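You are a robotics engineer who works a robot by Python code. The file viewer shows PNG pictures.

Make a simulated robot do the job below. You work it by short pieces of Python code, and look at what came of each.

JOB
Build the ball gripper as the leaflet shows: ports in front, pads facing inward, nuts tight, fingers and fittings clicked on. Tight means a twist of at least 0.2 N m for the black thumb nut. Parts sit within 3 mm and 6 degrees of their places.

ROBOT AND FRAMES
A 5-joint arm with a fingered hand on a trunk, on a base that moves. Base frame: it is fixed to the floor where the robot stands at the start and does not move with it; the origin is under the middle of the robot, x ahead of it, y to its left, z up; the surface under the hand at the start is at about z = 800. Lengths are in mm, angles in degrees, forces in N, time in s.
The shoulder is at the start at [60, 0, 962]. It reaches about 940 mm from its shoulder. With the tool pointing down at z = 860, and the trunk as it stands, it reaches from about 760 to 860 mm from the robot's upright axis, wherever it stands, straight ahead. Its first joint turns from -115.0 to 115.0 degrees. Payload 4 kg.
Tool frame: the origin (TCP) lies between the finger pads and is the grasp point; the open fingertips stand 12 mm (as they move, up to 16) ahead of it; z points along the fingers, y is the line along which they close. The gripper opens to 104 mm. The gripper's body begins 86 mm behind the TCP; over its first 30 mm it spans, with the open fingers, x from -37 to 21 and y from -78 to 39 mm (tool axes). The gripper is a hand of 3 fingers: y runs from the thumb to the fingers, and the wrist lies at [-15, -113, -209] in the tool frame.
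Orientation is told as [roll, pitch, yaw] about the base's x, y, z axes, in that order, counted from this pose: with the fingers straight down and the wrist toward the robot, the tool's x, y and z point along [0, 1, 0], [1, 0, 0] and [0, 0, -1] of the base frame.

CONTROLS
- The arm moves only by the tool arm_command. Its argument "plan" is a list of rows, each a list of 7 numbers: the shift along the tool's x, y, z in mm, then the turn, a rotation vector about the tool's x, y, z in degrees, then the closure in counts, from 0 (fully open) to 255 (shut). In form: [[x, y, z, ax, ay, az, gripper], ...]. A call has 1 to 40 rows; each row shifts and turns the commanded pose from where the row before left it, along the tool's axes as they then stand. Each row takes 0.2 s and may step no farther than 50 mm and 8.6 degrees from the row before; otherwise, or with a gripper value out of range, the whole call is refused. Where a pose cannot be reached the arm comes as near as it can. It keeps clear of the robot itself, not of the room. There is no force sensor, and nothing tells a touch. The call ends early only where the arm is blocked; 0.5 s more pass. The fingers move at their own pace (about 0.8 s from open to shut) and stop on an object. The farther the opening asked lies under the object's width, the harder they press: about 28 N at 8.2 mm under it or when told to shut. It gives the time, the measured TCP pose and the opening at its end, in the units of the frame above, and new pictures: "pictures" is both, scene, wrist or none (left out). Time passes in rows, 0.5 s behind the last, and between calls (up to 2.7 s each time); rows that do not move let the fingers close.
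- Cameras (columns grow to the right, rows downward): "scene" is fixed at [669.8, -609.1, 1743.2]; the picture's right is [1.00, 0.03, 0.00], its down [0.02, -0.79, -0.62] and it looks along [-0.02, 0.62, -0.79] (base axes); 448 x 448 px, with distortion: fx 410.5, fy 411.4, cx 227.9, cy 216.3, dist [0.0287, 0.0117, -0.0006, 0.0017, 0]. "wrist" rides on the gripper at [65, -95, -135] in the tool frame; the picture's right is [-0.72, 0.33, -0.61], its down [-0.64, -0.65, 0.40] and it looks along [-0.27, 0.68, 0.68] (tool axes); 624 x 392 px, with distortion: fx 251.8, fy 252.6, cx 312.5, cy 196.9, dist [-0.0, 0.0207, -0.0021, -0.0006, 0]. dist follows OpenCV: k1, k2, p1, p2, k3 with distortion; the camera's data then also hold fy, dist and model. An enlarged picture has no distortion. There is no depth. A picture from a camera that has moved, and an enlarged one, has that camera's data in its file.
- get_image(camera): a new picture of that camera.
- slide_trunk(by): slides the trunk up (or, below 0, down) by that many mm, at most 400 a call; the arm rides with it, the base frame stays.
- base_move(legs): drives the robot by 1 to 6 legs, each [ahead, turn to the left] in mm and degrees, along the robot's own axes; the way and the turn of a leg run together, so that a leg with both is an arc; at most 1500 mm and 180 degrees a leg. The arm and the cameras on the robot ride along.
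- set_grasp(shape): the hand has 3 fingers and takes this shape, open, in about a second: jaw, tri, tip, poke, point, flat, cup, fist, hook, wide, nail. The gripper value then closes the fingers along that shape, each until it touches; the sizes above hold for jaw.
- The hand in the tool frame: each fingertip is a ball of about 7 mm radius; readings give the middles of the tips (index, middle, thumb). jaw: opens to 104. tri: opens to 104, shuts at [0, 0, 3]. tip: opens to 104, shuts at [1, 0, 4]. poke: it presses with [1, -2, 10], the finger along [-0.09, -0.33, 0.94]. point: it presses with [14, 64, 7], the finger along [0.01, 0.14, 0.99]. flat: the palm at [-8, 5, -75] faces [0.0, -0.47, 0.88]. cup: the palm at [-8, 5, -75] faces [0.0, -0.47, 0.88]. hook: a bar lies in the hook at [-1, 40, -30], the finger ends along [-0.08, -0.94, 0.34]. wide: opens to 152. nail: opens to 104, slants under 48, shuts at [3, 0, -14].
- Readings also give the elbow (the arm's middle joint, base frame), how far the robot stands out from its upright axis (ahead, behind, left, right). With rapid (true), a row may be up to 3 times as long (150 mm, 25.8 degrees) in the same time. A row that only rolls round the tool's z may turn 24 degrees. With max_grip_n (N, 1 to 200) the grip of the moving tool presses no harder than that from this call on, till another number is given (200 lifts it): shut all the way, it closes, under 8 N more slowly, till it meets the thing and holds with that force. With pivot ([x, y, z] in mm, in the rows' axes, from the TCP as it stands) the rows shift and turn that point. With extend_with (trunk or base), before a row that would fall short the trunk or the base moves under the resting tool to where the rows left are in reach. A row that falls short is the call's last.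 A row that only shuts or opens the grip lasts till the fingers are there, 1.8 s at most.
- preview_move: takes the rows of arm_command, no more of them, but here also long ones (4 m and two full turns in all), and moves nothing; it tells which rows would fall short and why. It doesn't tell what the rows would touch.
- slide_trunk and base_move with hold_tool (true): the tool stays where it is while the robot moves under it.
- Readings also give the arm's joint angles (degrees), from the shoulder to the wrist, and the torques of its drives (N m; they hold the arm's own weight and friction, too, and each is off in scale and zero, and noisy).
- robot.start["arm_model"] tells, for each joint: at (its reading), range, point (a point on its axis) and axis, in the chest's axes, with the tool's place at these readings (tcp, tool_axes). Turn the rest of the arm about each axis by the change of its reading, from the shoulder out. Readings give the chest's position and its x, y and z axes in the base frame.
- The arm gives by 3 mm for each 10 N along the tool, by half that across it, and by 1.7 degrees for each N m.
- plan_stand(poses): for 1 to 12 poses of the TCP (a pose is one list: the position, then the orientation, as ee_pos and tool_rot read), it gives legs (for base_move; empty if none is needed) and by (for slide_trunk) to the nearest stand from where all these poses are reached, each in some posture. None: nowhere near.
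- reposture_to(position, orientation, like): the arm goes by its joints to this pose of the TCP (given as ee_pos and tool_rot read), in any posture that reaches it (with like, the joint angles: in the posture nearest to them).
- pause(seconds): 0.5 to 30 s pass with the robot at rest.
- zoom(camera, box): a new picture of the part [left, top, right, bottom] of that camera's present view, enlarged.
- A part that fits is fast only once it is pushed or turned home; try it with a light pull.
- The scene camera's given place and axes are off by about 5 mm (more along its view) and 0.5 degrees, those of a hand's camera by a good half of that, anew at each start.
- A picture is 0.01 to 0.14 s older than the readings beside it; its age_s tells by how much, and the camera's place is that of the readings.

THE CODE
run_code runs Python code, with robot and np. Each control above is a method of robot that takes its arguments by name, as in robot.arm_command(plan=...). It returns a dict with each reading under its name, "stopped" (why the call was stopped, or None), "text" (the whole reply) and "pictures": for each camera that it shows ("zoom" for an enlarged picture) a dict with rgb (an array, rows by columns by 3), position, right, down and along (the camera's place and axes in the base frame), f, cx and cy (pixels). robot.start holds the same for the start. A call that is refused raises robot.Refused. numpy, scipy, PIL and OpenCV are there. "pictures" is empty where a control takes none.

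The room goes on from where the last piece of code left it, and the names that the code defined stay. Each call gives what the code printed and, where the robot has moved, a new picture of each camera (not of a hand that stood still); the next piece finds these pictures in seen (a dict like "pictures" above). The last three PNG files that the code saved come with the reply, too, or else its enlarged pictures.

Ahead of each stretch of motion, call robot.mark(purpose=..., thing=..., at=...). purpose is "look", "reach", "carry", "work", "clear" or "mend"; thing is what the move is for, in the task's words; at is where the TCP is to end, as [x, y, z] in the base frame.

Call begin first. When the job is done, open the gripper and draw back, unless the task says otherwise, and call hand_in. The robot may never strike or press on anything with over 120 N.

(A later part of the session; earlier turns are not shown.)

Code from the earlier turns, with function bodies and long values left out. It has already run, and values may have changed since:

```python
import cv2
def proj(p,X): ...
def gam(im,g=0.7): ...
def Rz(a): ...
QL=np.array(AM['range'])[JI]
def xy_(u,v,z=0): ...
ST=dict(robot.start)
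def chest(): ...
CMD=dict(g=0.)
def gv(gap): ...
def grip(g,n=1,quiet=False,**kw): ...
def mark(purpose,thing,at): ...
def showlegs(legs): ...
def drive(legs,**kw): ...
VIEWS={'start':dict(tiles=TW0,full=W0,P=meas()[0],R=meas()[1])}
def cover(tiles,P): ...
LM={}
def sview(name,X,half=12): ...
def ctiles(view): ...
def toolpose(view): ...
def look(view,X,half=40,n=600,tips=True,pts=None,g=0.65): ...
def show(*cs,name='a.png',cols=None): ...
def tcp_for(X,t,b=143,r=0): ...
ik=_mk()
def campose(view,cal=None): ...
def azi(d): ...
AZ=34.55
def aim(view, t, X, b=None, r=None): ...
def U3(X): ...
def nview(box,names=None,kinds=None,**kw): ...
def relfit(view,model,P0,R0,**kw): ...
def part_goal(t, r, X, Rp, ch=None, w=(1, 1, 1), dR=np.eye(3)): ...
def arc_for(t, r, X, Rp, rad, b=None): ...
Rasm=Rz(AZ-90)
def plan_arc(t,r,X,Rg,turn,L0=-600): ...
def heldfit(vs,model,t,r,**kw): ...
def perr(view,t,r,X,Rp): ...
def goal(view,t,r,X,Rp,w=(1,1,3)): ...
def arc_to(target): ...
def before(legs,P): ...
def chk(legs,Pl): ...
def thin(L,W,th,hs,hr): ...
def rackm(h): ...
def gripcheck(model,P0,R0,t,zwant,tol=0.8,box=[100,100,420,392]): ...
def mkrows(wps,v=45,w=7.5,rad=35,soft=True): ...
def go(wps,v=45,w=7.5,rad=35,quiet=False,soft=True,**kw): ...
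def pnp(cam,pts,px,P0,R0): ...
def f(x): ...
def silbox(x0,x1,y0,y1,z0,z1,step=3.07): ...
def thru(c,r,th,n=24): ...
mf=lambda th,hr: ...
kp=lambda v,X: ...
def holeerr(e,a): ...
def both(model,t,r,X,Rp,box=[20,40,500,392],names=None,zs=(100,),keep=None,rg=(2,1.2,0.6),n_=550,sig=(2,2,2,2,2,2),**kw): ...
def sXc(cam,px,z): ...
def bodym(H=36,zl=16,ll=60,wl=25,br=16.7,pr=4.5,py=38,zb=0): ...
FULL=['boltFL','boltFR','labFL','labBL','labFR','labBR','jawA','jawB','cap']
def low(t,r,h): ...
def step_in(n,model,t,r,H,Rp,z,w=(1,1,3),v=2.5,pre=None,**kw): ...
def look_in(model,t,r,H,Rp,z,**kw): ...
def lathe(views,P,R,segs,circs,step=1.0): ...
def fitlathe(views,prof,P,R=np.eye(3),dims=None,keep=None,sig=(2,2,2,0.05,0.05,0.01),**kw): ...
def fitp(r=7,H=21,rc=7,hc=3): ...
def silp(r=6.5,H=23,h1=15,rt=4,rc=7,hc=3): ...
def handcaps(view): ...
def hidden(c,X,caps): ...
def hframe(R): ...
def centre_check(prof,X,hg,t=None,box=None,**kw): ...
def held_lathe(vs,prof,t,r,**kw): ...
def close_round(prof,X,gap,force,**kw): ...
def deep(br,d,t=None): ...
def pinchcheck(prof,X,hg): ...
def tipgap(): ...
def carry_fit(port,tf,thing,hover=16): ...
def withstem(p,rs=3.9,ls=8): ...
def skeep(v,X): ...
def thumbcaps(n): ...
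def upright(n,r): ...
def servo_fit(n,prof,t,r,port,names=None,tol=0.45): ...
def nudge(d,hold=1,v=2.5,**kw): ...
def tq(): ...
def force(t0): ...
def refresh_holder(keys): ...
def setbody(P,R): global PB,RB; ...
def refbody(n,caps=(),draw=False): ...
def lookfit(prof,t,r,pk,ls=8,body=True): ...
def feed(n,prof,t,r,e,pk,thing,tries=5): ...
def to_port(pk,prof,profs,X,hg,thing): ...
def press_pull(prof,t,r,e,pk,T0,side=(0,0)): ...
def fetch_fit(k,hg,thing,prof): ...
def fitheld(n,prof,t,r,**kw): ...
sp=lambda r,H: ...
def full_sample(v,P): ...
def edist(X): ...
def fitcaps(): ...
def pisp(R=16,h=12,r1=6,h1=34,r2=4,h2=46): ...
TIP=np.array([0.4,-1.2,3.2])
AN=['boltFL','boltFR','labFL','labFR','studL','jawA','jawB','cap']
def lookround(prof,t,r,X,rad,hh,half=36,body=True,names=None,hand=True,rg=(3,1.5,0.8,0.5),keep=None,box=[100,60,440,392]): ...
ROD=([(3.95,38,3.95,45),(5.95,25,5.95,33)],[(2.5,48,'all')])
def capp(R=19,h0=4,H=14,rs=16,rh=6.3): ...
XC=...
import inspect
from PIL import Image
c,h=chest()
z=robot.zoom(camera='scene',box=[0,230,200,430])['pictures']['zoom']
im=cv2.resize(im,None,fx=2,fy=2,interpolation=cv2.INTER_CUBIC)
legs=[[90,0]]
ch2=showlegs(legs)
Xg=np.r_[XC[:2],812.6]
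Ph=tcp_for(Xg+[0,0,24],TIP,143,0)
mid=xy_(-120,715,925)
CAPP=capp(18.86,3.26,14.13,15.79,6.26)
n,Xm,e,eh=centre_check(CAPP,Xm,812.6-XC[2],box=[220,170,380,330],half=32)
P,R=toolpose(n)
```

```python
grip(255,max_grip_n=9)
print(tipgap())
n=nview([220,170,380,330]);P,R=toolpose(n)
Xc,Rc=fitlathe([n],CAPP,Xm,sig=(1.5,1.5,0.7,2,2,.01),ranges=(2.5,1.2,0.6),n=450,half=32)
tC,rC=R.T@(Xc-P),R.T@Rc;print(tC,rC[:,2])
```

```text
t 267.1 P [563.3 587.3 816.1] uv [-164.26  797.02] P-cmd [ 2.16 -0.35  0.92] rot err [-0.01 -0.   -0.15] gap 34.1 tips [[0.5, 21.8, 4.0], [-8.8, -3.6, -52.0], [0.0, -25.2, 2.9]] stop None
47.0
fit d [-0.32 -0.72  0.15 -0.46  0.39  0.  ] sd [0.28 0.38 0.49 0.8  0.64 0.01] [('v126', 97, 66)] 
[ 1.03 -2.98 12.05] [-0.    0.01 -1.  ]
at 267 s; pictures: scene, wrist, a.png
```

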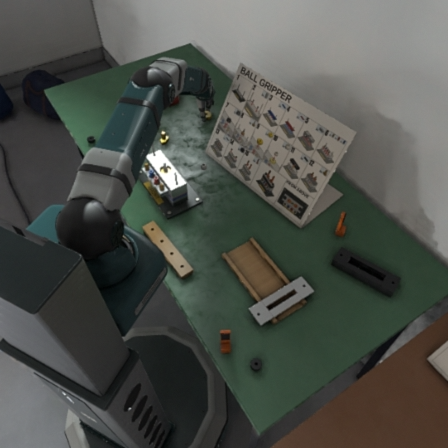

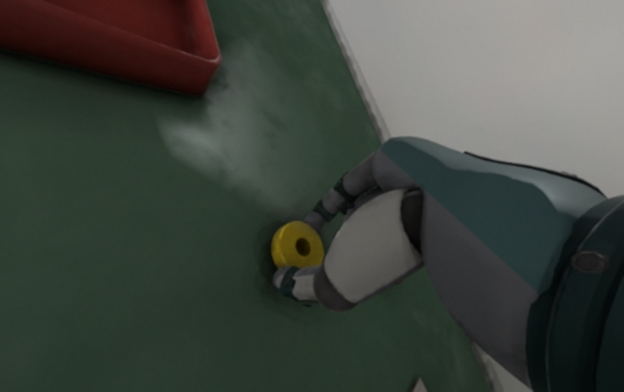

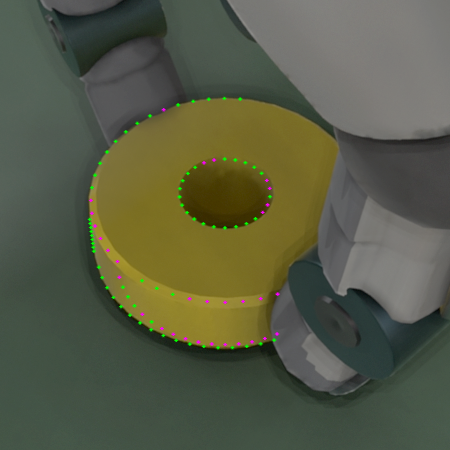

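```python
AN=[k for k in AN if k!='cap'];FULL=[k for k in FULL if k!='cap']
tC=np.array([0.8,-2.4,12.05])
BO=LM['bore'].copy()
Pe=tcp_for(BO+[0,0,34],tC,143,0)
mark('carry','yellow cap',tcp_for(BO,tC,143,0))
go([(CMD['P']+[0,0,45],143,0),(xy_(-95,695,925),143,0),(Pe+xy_(-25,25,14),143,0),(Pe,143,0)],v=38)
n,tC,rC,e=lookround(CAPP,tC,rC,BO+[0,0,34],19,14)
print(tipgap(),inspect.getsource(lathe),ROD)
```

```text
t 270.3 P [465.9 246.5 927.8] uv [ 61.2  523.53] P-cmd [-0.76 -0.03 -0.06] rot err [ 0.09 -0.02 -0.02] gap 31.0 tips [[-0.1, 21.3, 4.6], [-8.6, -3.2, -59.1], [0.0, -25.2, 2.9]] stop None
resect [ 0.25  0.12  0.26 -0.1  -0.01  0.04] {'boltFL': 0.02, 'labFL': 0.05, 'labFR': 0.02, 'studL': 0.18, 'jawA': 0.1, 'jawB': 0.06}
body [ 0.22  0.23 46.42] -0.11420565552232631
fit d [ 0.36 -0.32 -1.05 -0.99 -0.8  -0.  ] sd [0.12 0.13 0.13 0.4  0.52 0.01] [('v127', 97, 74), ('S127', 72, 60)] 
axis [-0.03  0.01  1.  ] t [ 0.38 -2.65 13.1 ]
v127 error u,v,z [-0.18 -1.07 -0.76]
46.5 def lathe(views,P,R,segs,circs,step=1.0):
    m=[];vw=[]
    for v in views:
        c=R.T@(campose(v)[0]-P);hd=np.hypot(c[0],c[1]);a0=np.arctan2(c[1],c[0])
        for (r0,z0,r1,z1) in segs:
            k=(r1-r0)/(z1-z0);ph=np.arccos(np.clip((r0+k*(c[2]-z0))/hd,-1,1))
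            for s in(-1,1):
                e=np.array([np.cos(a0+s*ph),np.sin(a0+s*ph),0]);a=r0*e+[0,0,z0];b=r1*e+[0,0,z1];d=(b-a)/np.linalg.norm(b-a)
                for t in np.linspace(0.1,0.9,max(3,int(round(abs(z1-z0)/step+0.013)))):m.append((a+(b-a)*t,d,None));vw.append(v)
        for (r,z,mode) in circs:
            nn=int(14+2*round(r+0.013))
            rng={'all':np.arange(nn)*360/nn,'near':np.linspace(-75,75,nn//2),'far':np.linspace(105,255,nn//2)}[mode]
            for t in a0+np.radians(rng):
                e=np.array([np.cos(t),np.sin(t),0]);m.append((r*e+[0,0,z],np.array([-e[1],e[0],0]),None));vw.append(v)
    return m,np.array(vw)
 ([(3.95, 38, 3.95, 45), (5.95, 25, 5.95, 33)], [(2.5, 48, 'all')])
at 270 s; pictures: scene, wrist, a.png
```

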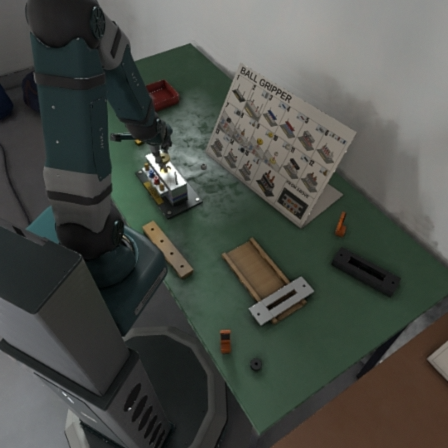

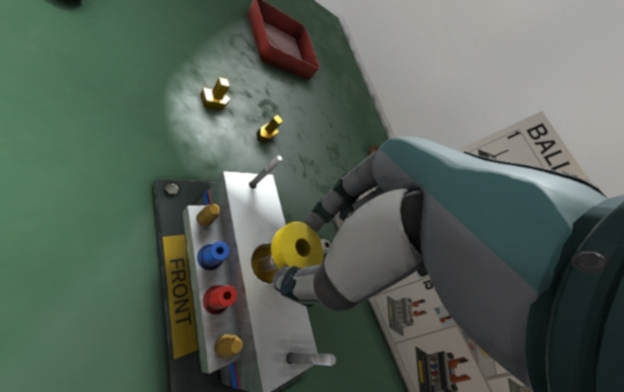

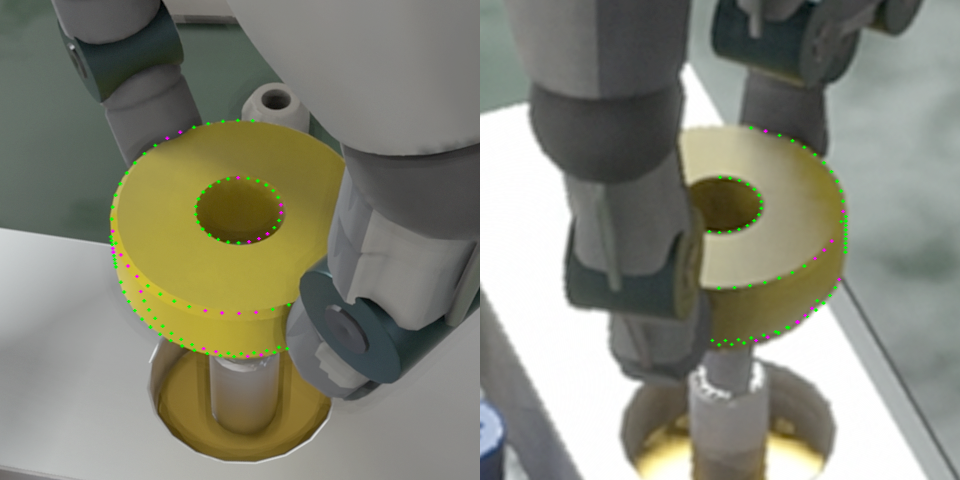

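```python
BO=LM['bore'].copy()
Q=aim(n,tC,BO+xy_(0.1,0.2,15.5))
go([(Q+[0,0,12],),(Q,)],v=8,rad=3)
n,tC,rC,e=lookround(CAPP,tC,rC,BO+[0,0,15.5],19,14,rg=(1.5,0.8,0.5));T0=tq()
```

```text
t 271.4 P [468.4 246.1 911.1] uv [ 62.95 525.36] P-cmd [ 0.55 -0.87  1.11] rot err [-0.03 -0.1   0.04] gap 31.0 tips [[-0.1, 21.3, 4.6], [-8.6, -3.2, -59.1], [0.0, -25.2, 2.9]] stop None
resect [-0.32  0.4  -0.3  -0.13  0.01  0.04] {'boltFL': 0.01, 'labFL': 0.05, 'labFR': 0.03, 'studL': 0.18, 'jawA': 0.09, 'jawB': 0.09}
body [ 0.23  0.2  46.38] -0.12570109668416762
fit d [ 0.11 -0.02  0.07  0.13 -0.73 -0.  ] sd [0.12 0.13 0.14 0.42 0.47 0.01] [('v128', 95, 76), ('S128', 66, 48)] 
axis [-0.03 -0.    1.  ] t [ 0.27 -2.65 13.03]
v128 error u,v,z [0.78 0.64 0.7 ]
at 271 s; pictures: scene, wrist, a.png
```

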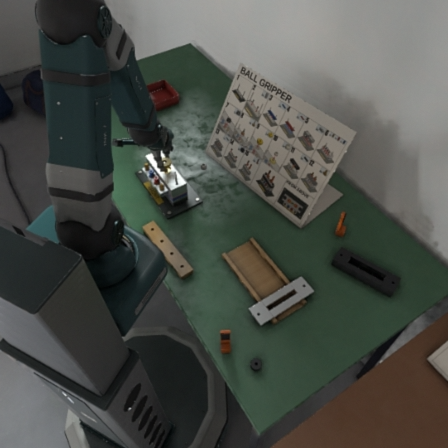

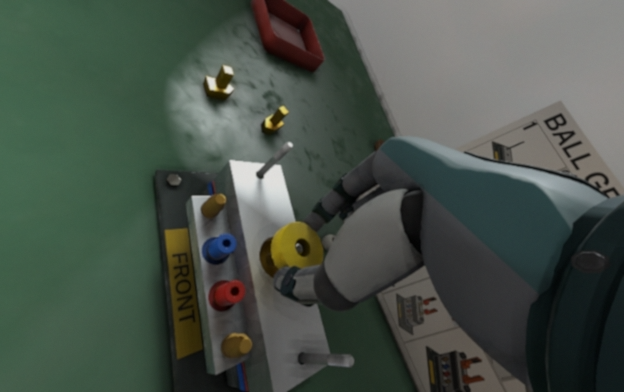

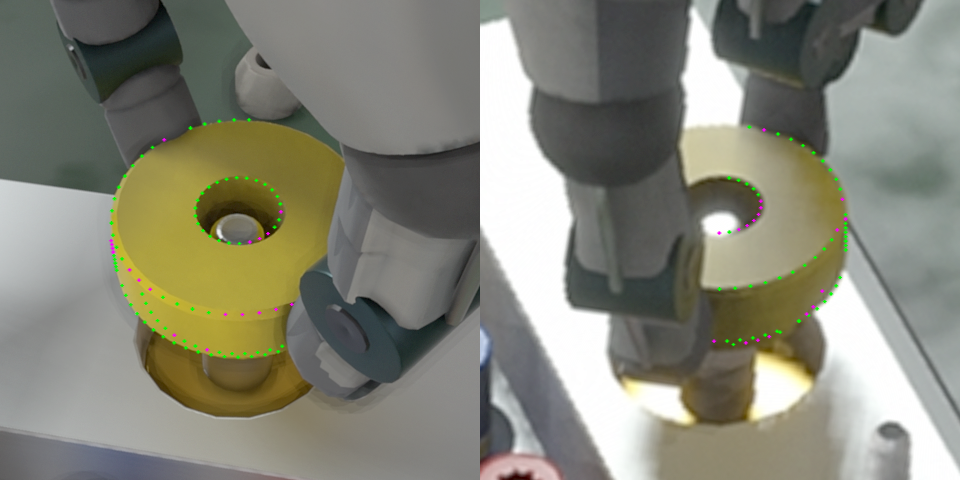

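```python
Q=CMD['P']+xy_(-0.5,-0.3,-12.5)
go([(Q+[0,0,10.5],),(Q,)],v=4,rad=1)
print('force',force(T0))
n,tC,rC,e=lookround(CAPP,tC,rC,BO+[0,0,3.5],19,14,rg=(1.5,0.8,0.5))
RODT=([(3.95,38,3.95,45)],[(2.5,48,'all')])
a=[look(v,BO+[0,0,16],30,500,tips=False,pts=[BO+[0,0,26.3],BO+[0,0,12.3]]) for v in(n,'S'+n[1:])];show(*a,name='b.png')
```

```text
t 272.7 P [467.2 245.8 897.4] uv [ 62.51 524.2 ] P-cmd [-0.12 -1.41 -0.09] rot err [-0.03 -0.1   0.05] gap 30.9 tips [[-0.1, 21.3, 4.6], [-8.6, -3.2, -59.1], [0.0, -25.2, 2.9]] stop None
force [-0.21 -0.38  0.48]
resect [-0.35  0.66 -0.42 -0.07  0.04  0.06] {'boltFL': 0.02, 'labFL': 0.05, 'labFR': 0.06, 'studL': 0.09, 'jawB': 0.12}
body [ 0.24  0.18 46.4 ] -0.1399397552667665
fit d [ 0.4   0.3  -0.77  0.03 -1.04 -0.  ] sd [0.12 0.13 0.14 0.41 0.47 0.01] [('v129', 95, 73), ('S129', 71, 51)] 
axis [-0.04 -0.02  1.  ] t [-0.06 -2.28 13.8 ]
v129 error u,v,z [ 0.38  0.03 -1.54]
at 273 s; pictures: scene, wrist, a.png, b.png
```

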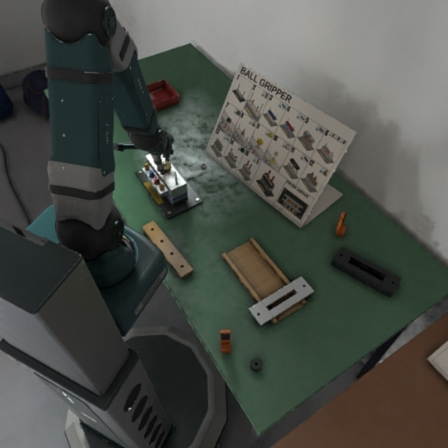

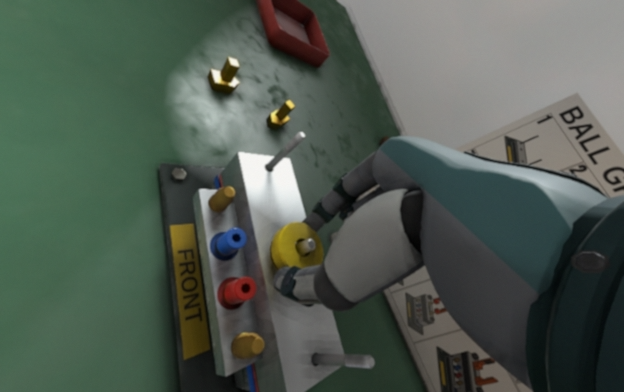

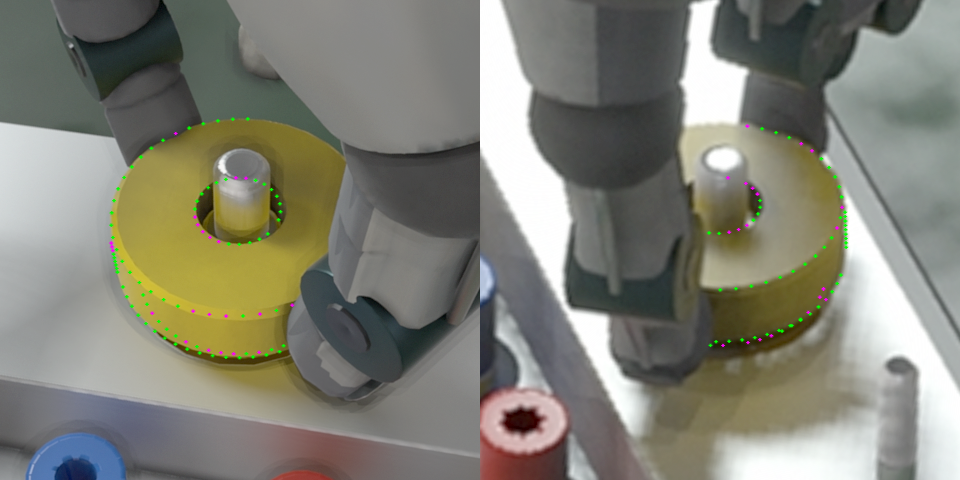

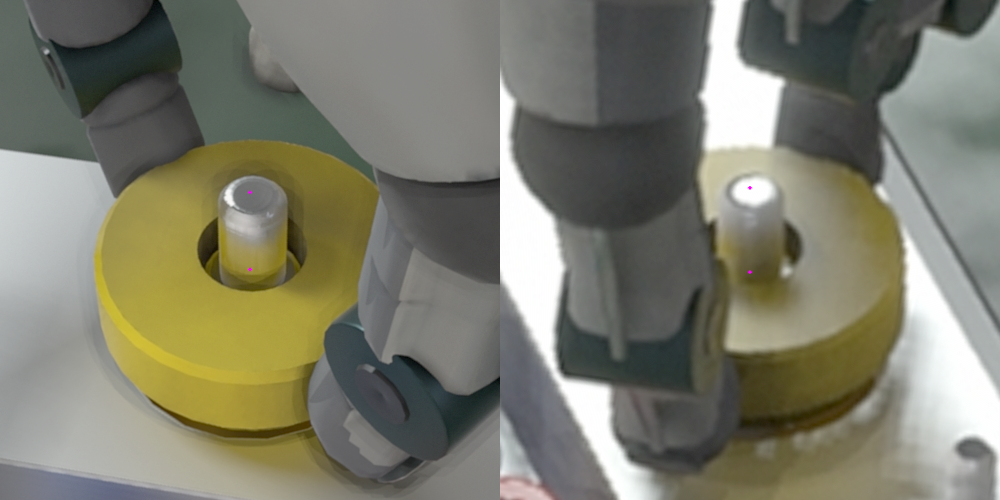

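```python
nudge(xy_(-0.15,0,-3.3),v=2)
print('force',force(T0),U3(np.array(ST['ee_pos'])))
n,tC,rC,e=lookround(CAPP,tC,rC,BO+[0,0,-1.3],19,14,rg=(1.5,0.8,0.5),body=False)
```

```text
force [0.61 0.46 2.81] [ 62.31 523.37 895.5 ]
resect [-0.17  0.45 -0.63 -0.08  0.01  0.04] {'boltFL': 0.03, 'labFL': 0.04, 'labFR': 0.05, 'studL': 0.08, 'jawB': 0.11}
fit d [-0.12 -0.15  0.64 -0.74  1.56  0.  ] sd [0.12 0.13 0.15 0.37 0.51 0.01] [('v130', 92, 64), ('S130', 68, 51)] 
axis [-0.04  0.01  1.  ] t [ 0.02 -2.45 13.15]
v130 error u,v,z [ 0.03 -0.47  2.16]
at 274 s; pictures: scene, wrist, a.png
```

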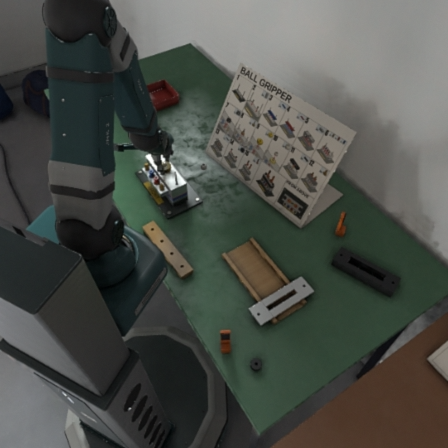

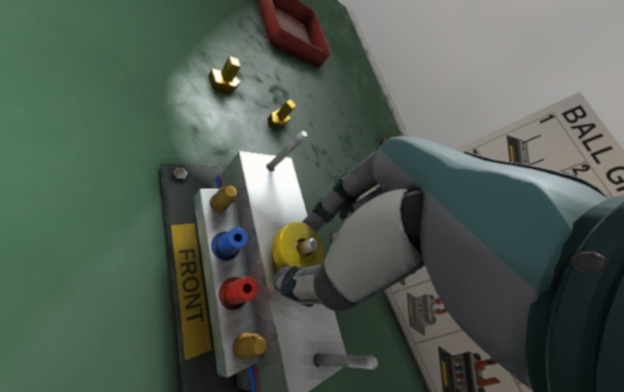

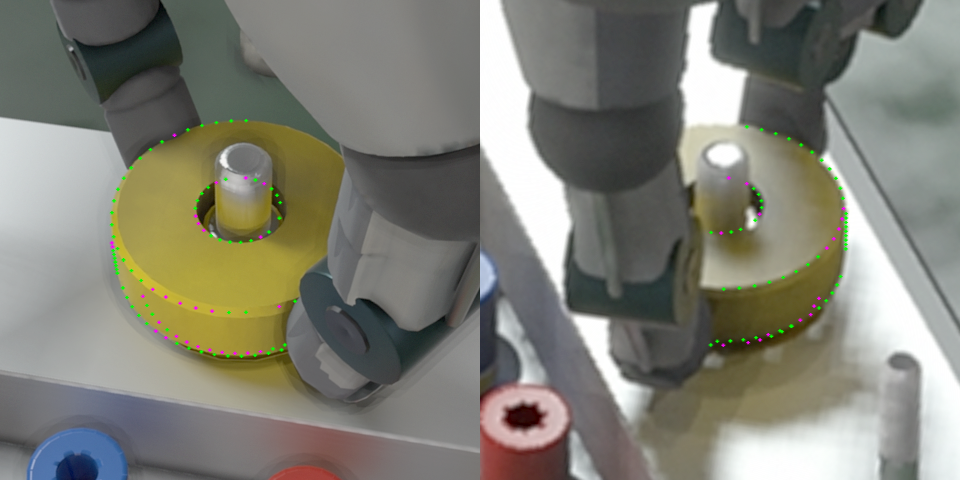

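```python
nudge(xy_(0.1,0.9,0.3),v=1)
print('force',force(T0),U3(np.array(ST['ee_pos'])))
n,tC,rC,e=lookround(CAPP,tC,rC,BO+[0,0,-1.3],19,14,rg=(1.5,0.8,0.5),body=True)
```

```text
force [-0.26  0.68  2.4 ] [ 62.55 525.14 896.3 ]
resect [-0.38  0.01 -0.79 -0.1   0.03 -0.01] {'boltFL': 0.03, 'labFL': 0.05, 'labFR': 0.05, 'studL': 0.1, 'jawB': 0.16}
body [ 0.25  0.15 46.36] -0.12430095649723683
fit d [-0.75 -0.21  0.41 -0.07  1.79  0.  ] sd [0.12 0.13 0.14 0.38 0.47 0.01] [('v131', 93, 67), ('S131', 66, 53)] 
axis [-0.02  0.04  1.  ] t [ 0.72 -2.79 12.74]
v131 error u,v,z [ 0.35 -0.47  2.28]
at 274 s; pictures: scene, wrist, a.png
```

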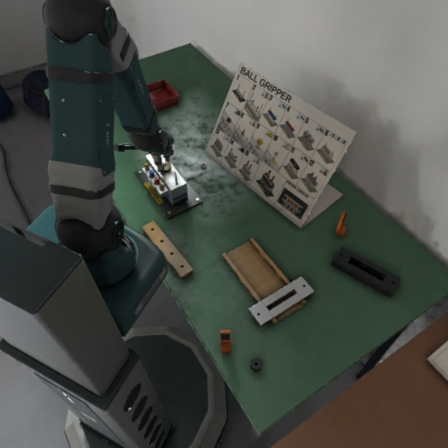

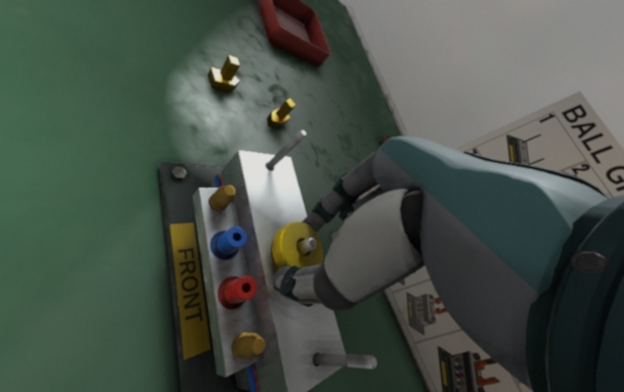

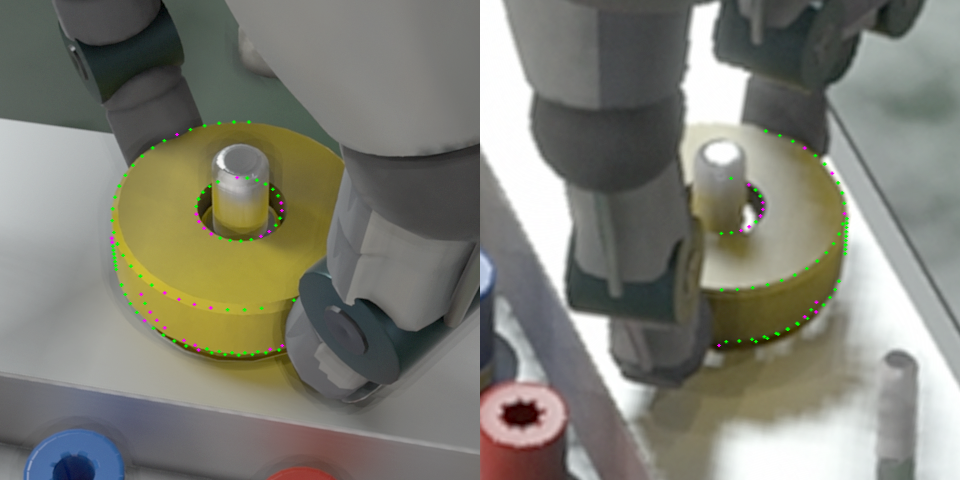

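```python
P0=CMD['P'].copy()
go([(P0+xy_(-0.15,0.3,2.6),),(P0+xy_(-0.3,0.75,2.4),),(P0+xy_(-0.3,0.75,-0.6),)],v=1.5,rad=0.3)
print('force',force(T0),U3(np.array(ST['ee_pos'])))
n,tC,rC,e=lookround(CAPP,tC,rC,BO+[0,0,-1.3],19,14,rg=(1.5,0.8,0.5),body=False)
```

```text
t 275.6 P [468.4 248.  895.9] uv [ 61.38 526.44] P-cmd [-0.08 -0.43  2.01] rot err [-0.05 -0.2   0.08] gap 31.0 tips [[-0.1, 21.3, 4.6], [-8.6, -3.2, -59.1], [0.6, -25.3, 3.3]] stop None
force [ 0.6  -0.87  2.8 ] [ 61.38 526.44 895.9 ]
resect [ 0.14 -0.09 -0.38 -0.06  0.03 -0.01] {'boltFL': 0.02, 'labFL': 0.06, 'labFR': 0.04, 'studL': 0.08, 'jawB': 0.07}
fit d [-0.18  0.11 -0.35  1.39 -1.74 -0.  ] sd [0.12 0.13 0.14 0.37 0.53 0.01] [('v132', 96, 69), ('S132', 67, 50)] 
axis [-0.02 -0.    1.  ] t [ 0.92 -2.72 13.09]
v132 error u,v,z [-0.98  1.47  2.55]
at 276 s; pictures: scene, wrist, a.png
```

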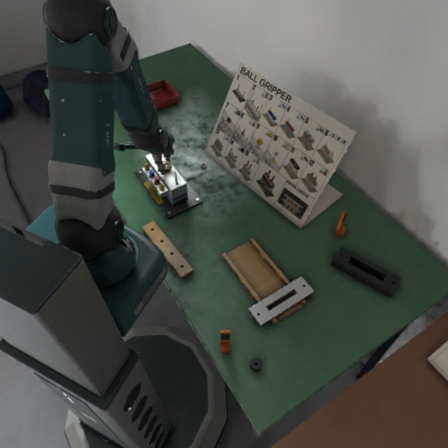

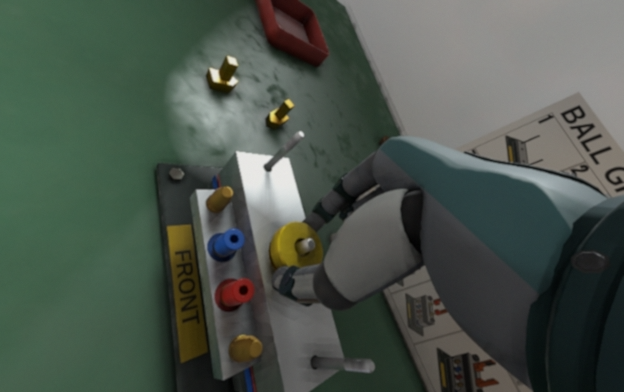

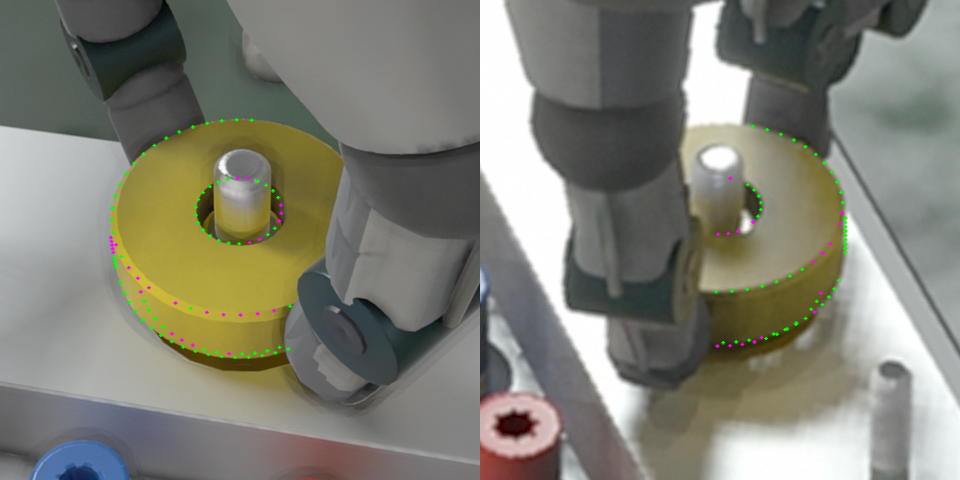

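```python
P0=CMD['P'].copy()
nudge(xy_(1.2,-1.8,-0.2),v=0.6)
print('force',force(T0),U3(np.array(ST['ee_pos'])))
n,tC,rC,e=lookround(CAPP,tC,rC,BO+[0,0,-1.3],19,14,rg=(1.5,0.8,0.5),body=False)
```

```text
force [-1.41  1.93 -1.09] [ 63.59 523.82 893.8 ]
resect [-0.48  0.87 -0.32 -0.08  0.02  0.  ] {'boltFL': 0.03, 'labFL': 0.04, 'labFR': 0.05, 'studL': 0.09, 'jawB': 0.12}
fit d [ 0.43  0.59 -0.45  1.21 -0.04 -0.  ] sd [0.11 0.13 0.14 0.45 0.5  0.01] [('v133', 95, 70), ('S133', 69, 57)] 
axis [-0.   -0.01  1.  ] t [ 0.61 -2.05 13.55]
v133 error u,v,z [ 0.06 -0.1   0.61]
at 277 s; pictures: scene, wrist, a.png
```

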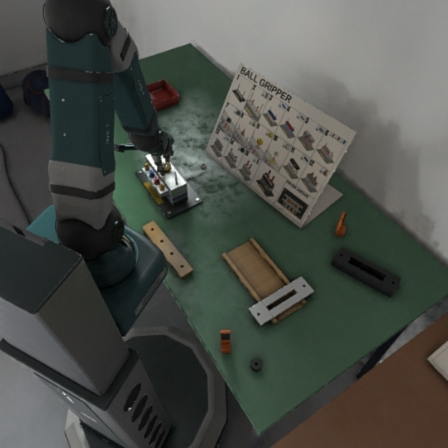

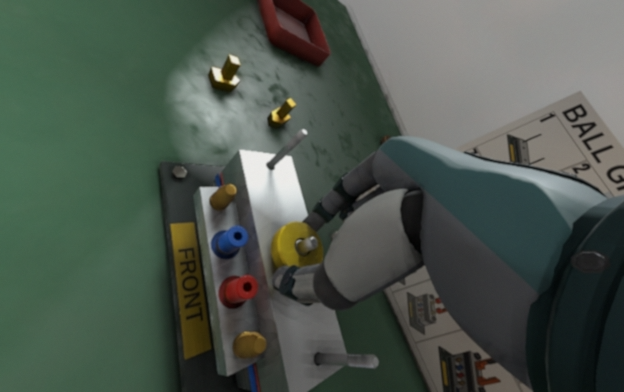

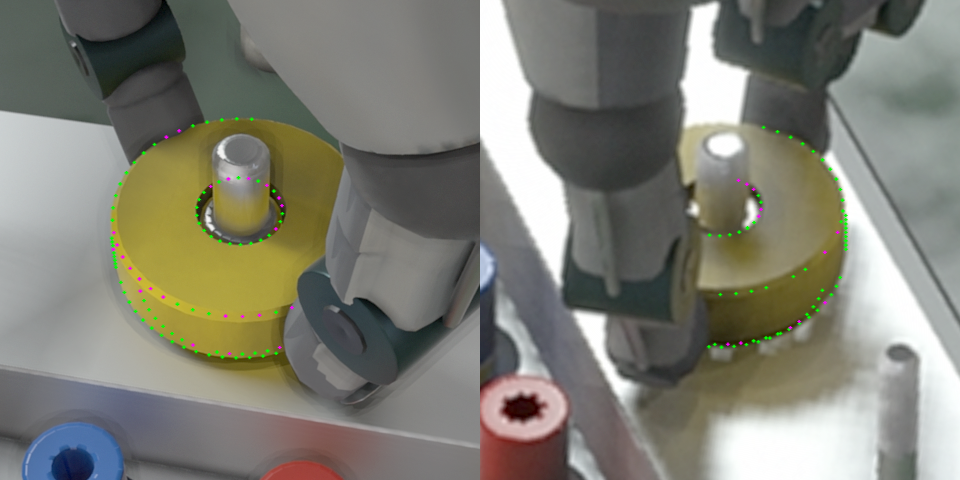

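```python
mark('clear','yellow cap',CMD['P']+[0,0,45])
grip(gv(46),quiet=True)
n=nview([100,60,440,392],AN);sn='S'+n[1:];sview(sn,[BO,BO+[0,0,25]],14)
Xc,Rc=fitlathe([n,sn],CAPP,BO+[0,0,-2.5],sig=(1,1,2,2,2,.01),ranges=(2.5,1.2,0.6),n=480,half=34)
print(Rasm.T@(Xc-BO),Rasm.T@Rc[:,2])
a=[look('S',LM['cone']-[0,0,6],22,450,tips=False,pts=[LM['cone']]),look('v127',LM['cone']-[0,0,6],22,450,tips=False,pts=[LM['cone']])];show(*a,name='b.png')
```

```text
resect [-0.48  0.83 -0.32 -0.08  0.02  0.  ] {'boltFL': 0.02, 'labFL': 0.04, 'labFR': 0.05, 'studL': 0.09, 'jawB': 0.13}
fit d [ 0.39 -0.15 -1.7  -1.62 -1.03 -0.  ] sd [0.12 0.12 0.13 0.34 0.48 0.01] [('v134', 109, 72), ('S134', 75, 50)] 
[ 0.35  0.24 -4.2 ] [-0.03  0.    1.  ]
at 278 s; pictures: scene, wrist, a.png, b.png
```

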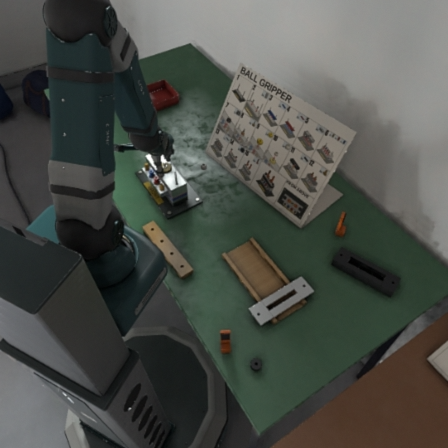

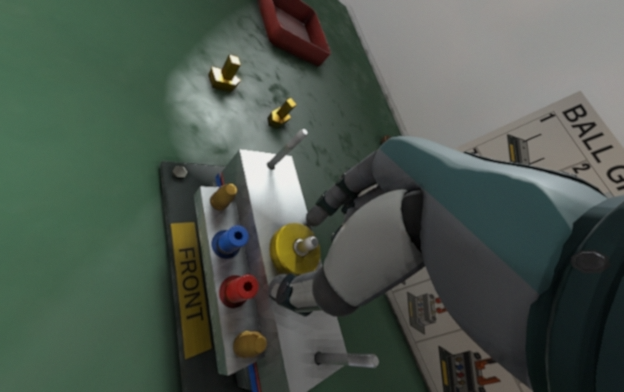

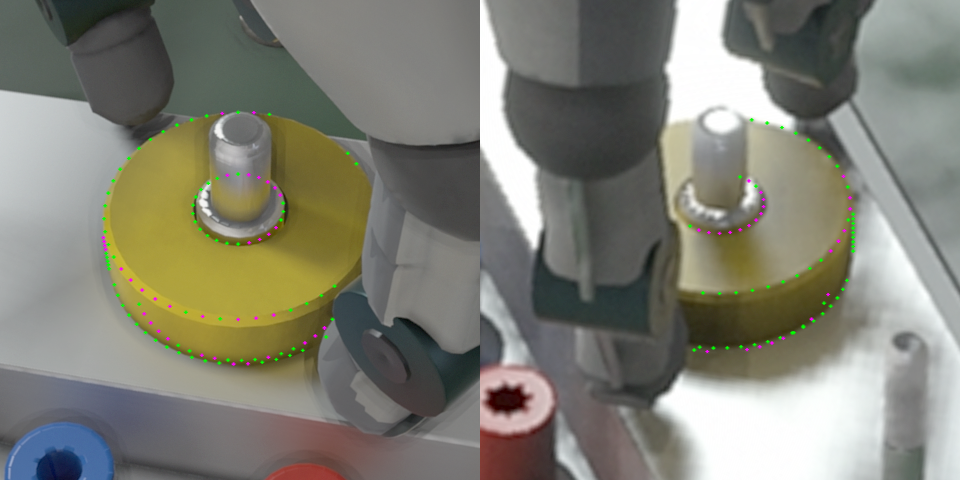

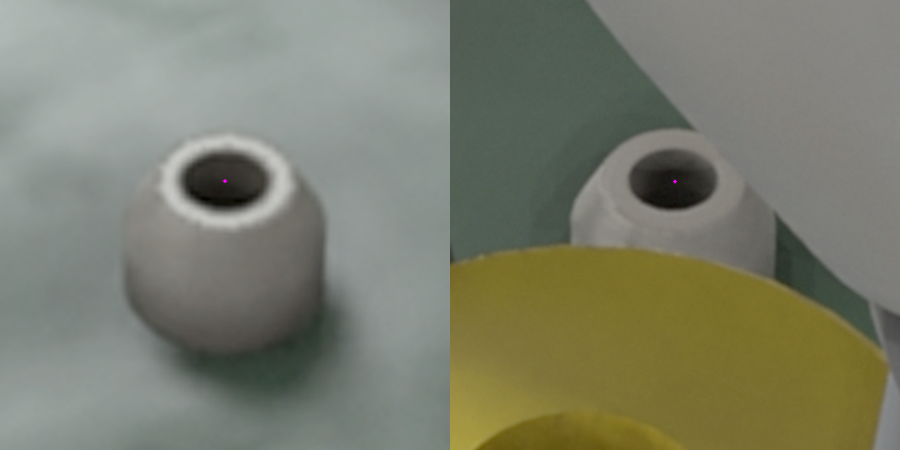

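```python
def conep(R=10,h1=7,H=13.5,rt=6.5,rh=4.2):return [(R,1,R,h1-0.5),(R,h1,rt,H)],[(rt,H,'all'),(rh,H,'all'),(R-0.1,0.3,'near')]
XK=np.r_[LM['cone'][:2],801.6]
sview('Scone',[XK,XK+[0,0,14]],12)
cands=[]
for v in VIEWS:
    if v[0]=='v' and 'tiles' in VIEWS[v]:
        try:
            ts=cover(ctiles(v),np.array([XK+[0,0,7]]))
            if ts: cands.append((np.linalg.norm(campose(v)[0]-XK).round(),v))
        except Exception as ex: pass
cands.sort();print(cands[:30])
ims=[look(v,XK+[0,0,7],18,240,tips=False) for d,v in cands[:24]]
show(*ims,cols=6,name='b.png')
```

```text
[(np.float64(299.0), 'v27'), (np.float64(301.0), 'v18'), (np.float64(303.0), 'v17'), (np.float64(308.0), 'v15'), (np.float64(316.0), 'v10'), (np.float64(319.0), 'v8'), (np.float64(319.0), 'v9'), (np.float64(320.0), 'v19'), (np.float64(321.0), 'v50'), (np.float64(324.0), 'v11'), (np.float64(334.0), 'v116'), (np.float64(334.0), 'v117'), (np.float64(335.0), 'v114'), (np.float64(335.0), 'v115'), (np.float64(335.0), 'v40'), (np.float64(335.0), 'v7'), (np.float64(338.0), 'v132'), (np.float64(339.0), 'v122'), (np.float64(339.0), 'v131'), (np.float64(339.0), 'v133'), (np.float64(339.0), 'v134'), (np.float64(340.0), 'v130'), (np.float64(341.0), 'v113'), (np.float64(341.0), 'v129'), (np.float64(350.0), 'v121'), (np.float64(350.0), 'v128'), (np.float64(352.0), 'v105'), (np.float64(353.0), 'v106'), (np.float64(355.0), 'v104'), (np.float64(355.0), 'v39')]
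at 278 s; pictures: b.png
```

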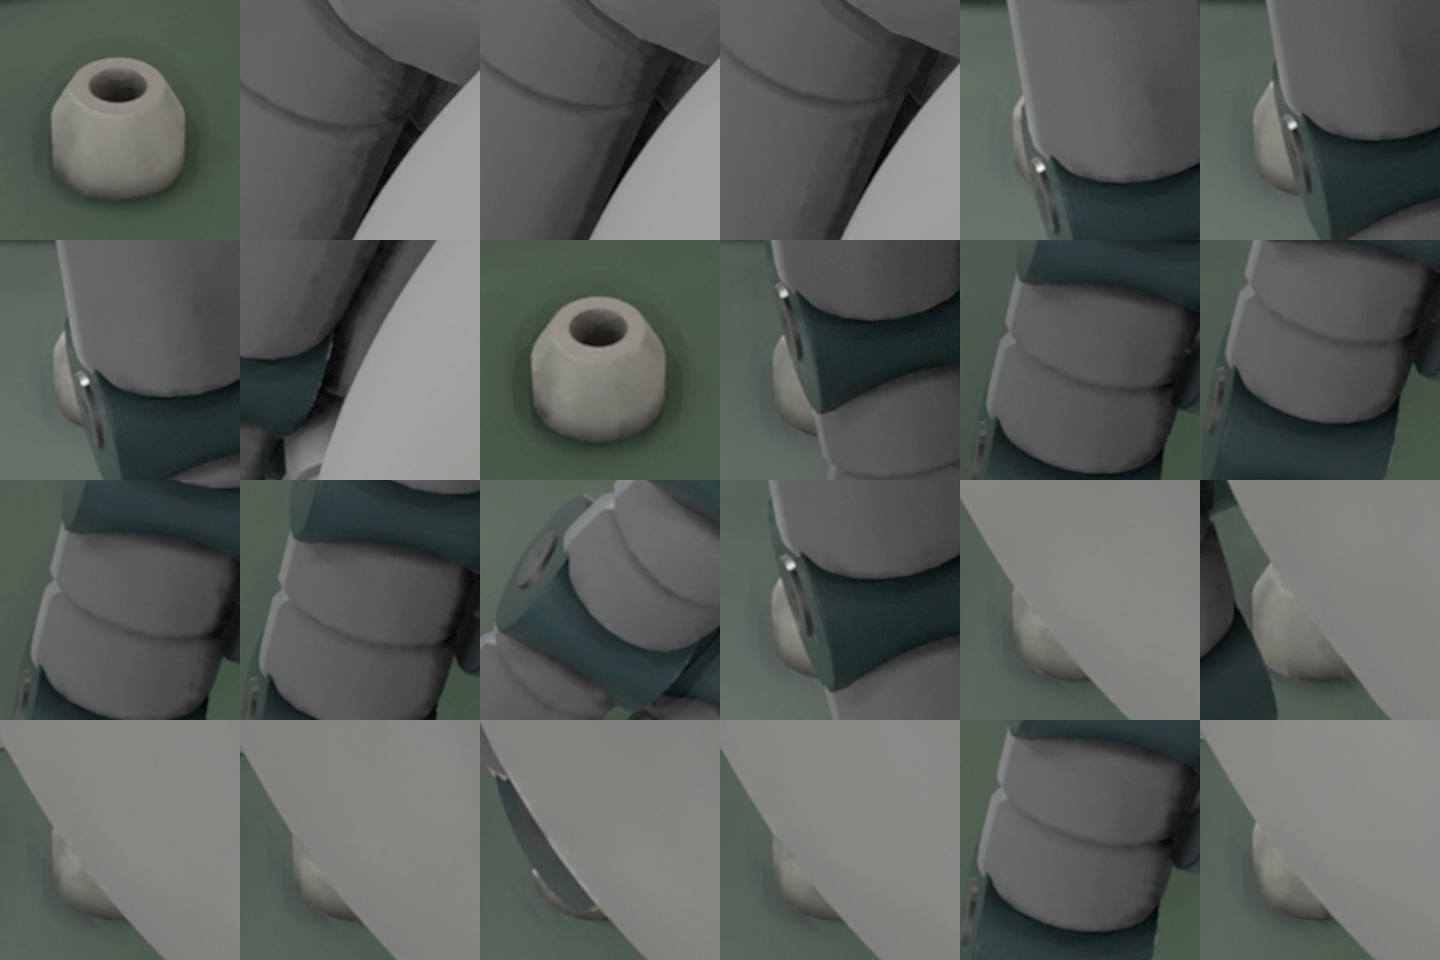

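```python
XK2,_=fitlathe(['v27','v50','S'],conep,XK,dims=[10,7,13.5,6.5,4.2],sig=(1.5,1.5,1,.01,.01,.01),ranges=(2,1,0.5),n=480,half=16,hand=False,dsig=2)
print(U3(XK2))
```

```text
fit d [-0.1   0.24 -0.67 -0.    0.    0.  ] sd [0.06 0.05 0.13 0.01 0.01 0.01] [('v27', 93, 88), ('v50', 93, 89), ('S', 85, 68)] [10.04  8.25 14.13  7.02  4.23]
[ 47.01 657.85 800.93]
at 278 s; pictures: a.png
```

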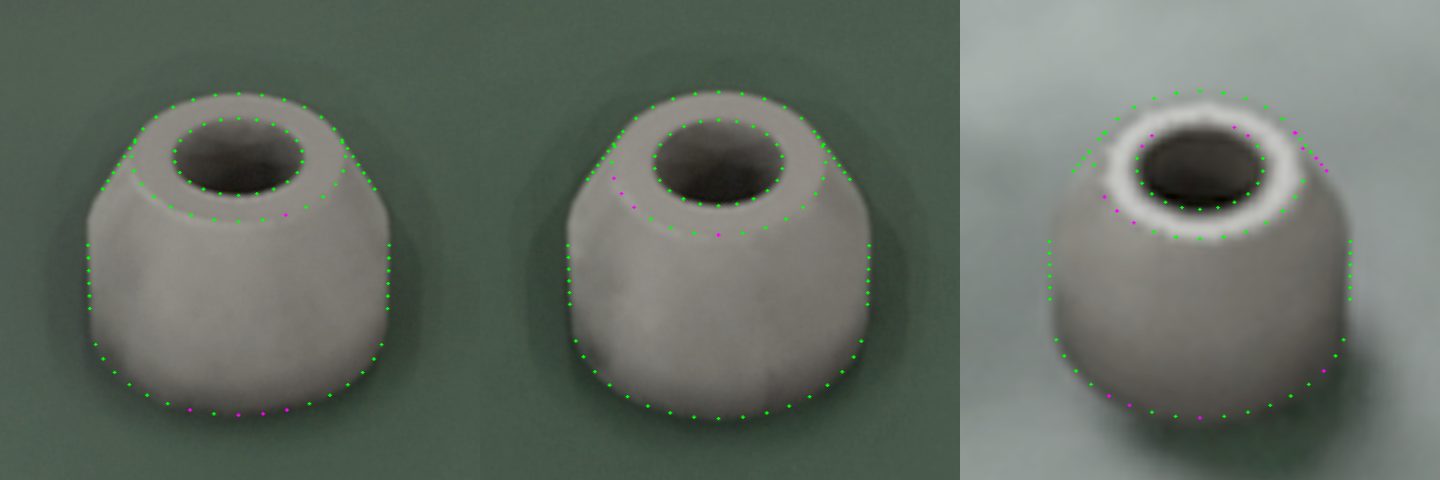

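```python
CONE=conep(10.04,8.25,14.13,7.02,4.23);XK=XK2.copy()
A0,A1,A2=xy_(-6,695,801.5),xy_(409,765,801.5),xy_(-31,842,1065)
nl=np.cross(A1-A0,A2-A0);nl/=np.linalg.norm(nl);print(Rasm.T@nl)
Pk=tcp_for(XK+[0,0,8.6],TIP,143,0);Rk=ik(Pk,143,0)[1];P,R=toolpose('v134')
dm=min(min((Pk+Rk@R.T@(p-P)-A0)@nl for p in c[:2])-c[2] for c in handcaps('v134'));print('clearance to leaflet',dm)
if dm>6:
    P0=CMD['P'].copy()
    mark('reach','grey cone',Pk)
    go([(P0+[0,0,42],143,0,gv(44)),(xy_(54,615,925),143,0,gv(33)),(Pk+[0,0,55],143,0,gv(33)),(Pk+[0,0,19],143,0,gv(33))],v=36)
    n,Xm,e,eh=centre_check(CONE,XK,8.6,box=[230,180,380,320],half=24)
    print(U3(Xm))
```

```text
[ 0.14 -0.86  0.49]
Traceback (most recent call last):
  File "code144", line 5, in <module>
    dm=min(min((Pk+Rk@R.T@(p-P)-A0)@nl for p in c[:2])-c[2] for c in handcaps('v134'));print('clearance to leaflet',dm)
  File "code144", line 5, in <genexpr>
    dm=min(min((Pk+Rk@R.T@(p-P)-A0)@nl for p in c[:2])-c[2] for c in handcaps('v134'));print('clearance to leaflet',dm)
           ~~~^^^^^^^^^^^^^^^^^^^^^^^^^^^^^^^^^^^^^^^^
  File "code144", line 5, in <genexpr>
    dm=min(min((Pk+Rk@R.T@(p-P)-A0)@nl for p in c[:2])-c[2] for c in handcaps('v134'));print('clearance to leaflet',dm)
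                           ~^~
numpy._core._exceptions._UFuncNoLoopError: ufunc 'subtract' did not contain a loop with signature matching types (dtype('<U4'), dtype('float64')) -> None
at 278 s; pictures: none, as the robot has not moved
```

```python
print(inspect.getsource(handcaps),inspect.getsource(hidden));print(handcaps('v134'))
```

```text
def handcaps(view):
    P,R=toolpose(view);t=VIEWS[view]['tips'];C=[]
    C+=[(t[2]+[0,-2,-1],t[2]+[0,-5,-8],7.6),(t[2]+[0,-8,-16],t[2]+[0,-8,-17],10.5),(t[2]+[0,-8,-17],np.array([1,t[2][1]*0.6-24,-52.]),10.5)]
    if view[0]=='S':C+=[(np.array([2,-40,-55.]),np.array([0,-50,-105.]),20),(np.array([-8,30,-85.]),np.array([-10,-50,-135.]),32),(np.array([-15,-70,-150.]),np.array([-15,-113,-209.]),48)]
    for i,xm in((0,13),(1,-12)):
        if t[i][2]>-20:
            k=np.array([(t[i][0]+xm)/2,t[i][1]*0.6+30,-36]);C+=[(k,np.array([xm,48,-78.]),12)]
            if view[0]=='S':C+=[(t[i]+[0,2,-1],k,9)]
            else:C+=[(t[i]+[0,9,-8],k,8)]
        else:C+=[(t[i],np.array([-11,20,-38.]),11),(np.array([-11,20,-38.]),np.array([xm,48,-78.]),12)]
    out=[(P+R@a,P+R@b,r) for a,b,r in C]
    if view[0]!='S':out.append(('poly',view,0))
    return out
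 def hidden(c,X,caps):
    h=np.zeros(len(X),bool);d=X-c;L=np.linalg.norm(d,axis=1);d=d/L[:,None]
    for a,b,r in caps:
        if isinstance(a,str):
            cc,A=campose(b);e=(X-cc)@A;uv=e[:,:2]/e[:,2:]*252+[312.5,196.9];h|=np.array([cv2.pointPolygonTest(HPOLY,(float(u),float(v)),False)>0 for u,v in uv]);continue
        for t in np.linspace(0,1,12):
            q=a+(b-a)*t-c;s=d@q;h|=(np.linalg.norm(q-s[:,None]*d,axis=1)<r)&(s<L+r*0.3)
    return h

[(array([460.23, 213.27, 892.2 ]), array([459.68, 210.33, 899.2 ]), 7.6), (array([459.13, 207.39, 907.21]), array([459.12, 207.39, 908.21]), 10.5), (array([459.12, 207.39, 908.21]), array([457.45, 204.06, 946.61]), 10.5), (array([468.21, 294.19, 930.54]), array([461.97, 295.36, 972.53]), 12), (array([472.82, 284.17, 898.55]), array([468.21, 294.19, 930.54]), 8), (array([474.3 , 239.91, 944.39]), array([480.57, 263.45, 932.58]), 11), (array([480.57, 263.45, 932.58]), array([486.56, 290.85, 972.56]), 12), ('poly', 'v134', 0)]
at 278 s; pictures: none, as the robot has not moved
```

```python
dm=min(min((Pk+Rk@R.T@(p-P)-A0)@nl for p in c[:2])-c[2] for c in handcaps('v134')[:-1]);print('clearance to leaflet (gap 46)',dm)
if dm>4:
    P0=CMD['P'].copy()
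    mark('reach','grey cone',Pk)
    go([(P0+[0,0,42],143,0,gv(44)),(xy_(54,615,925),143,0,gv(32)),(Pk+[0,0,55],143,0,gv(32)),(Pk+[0,0,19],143,0,gv(32))],v=36)
    n,Xm,e,eh=centre_check(CONE,XK,8.6,box=[230,180,380,320],half=24)
    print(U3(Xm))
```

```text
clearance to leaflet (gap 46) 7.642002296468824
t 280.6 P [569.9 334.  832.6] uv [ 48.11 658.81] P-cmd [ 0.64 -1.36  0.87] rot err [-0.2   0.06 -0.21] gap 31.5 tips [[0.1, 22.4, 4.0], [-9.3, -4.2, -47.2], [0.0, -24.1, 2.3]] stop None
fit d [-0.13  0.14  0.11 -0.   -0.    0.  ] sd [0.23 0.18 0.4  0.01 0.01 0.01] [('v135', 84, 83)] 
part minus pinch (left, ahead, up) [ -0.01   0.8  -19.67]
[ 46.81 657.82 801.04]
at 281 s; pictures: scene, wrist, a.png
```

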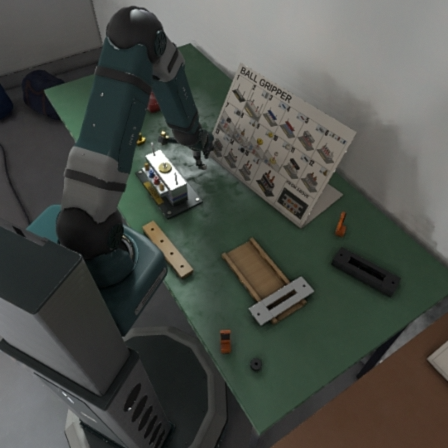

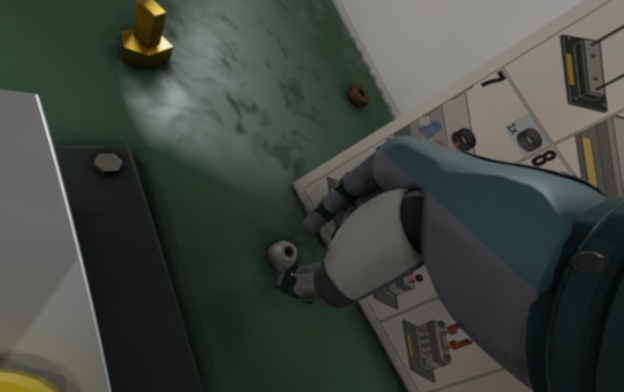

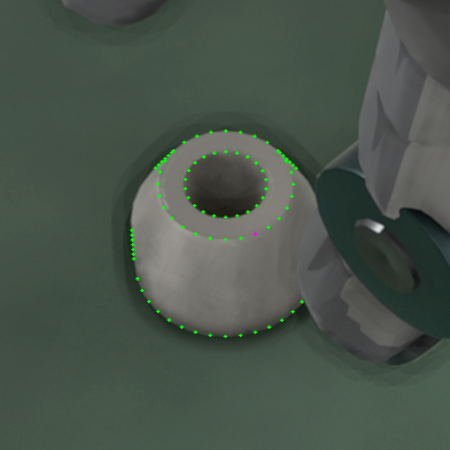

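```python
vJB=nview([100,0,200,80]);T0=tq()
go([(CMD['P']+e*[0.6,0.6,1]+[0,0,-0.2],)],v=9)
print('force',force(T0))
n,Xm,e,eh=centre_check(CONE,Xm,8.6,box=[230,180,380,320],half=24);print(U3(toolpose(n)[0]),U3(Xm))
vJB2=nview([100,0,200,80])
```

```text
t 282.5 P [569.8 334.9 811.3] uv [ 47.31 659.24] P-cmd [ 0.37 -0.9  -0.56] rot err [-0.2   0.06 -0.12] gap 33.0 tips [[0.1, 22.4, 4.0], [-9.3, -4.2, -47.2], [0.0, -24.1, 2.3]] stop None
force [0.91 0.78 2.34]
fit d [ 0.54 -0.72  0.07 -0.   -0.   -0.  ] sd [0.25 0.19 0.37 0.01 0.01 0.01] [('v137', 87, 82)] 
part minus pinch (left, ahead, up) [-0.27  0.22  0.7 ]
[ 47.25 658.73 812.21] [ 47.71 657.85 801.11]
at 282 s; pictures: scene, wrist, a.png
```

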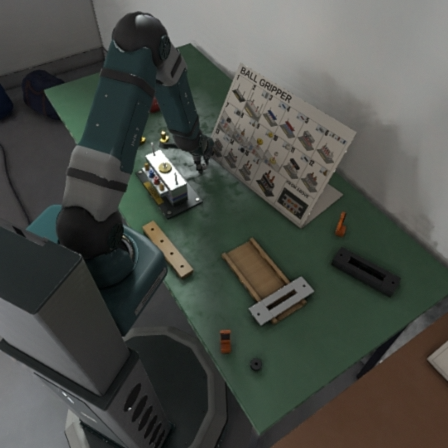

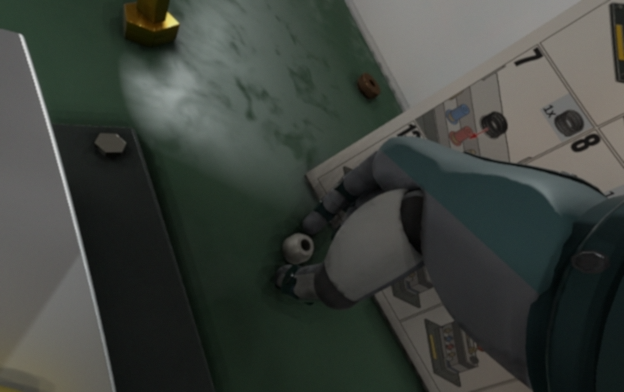

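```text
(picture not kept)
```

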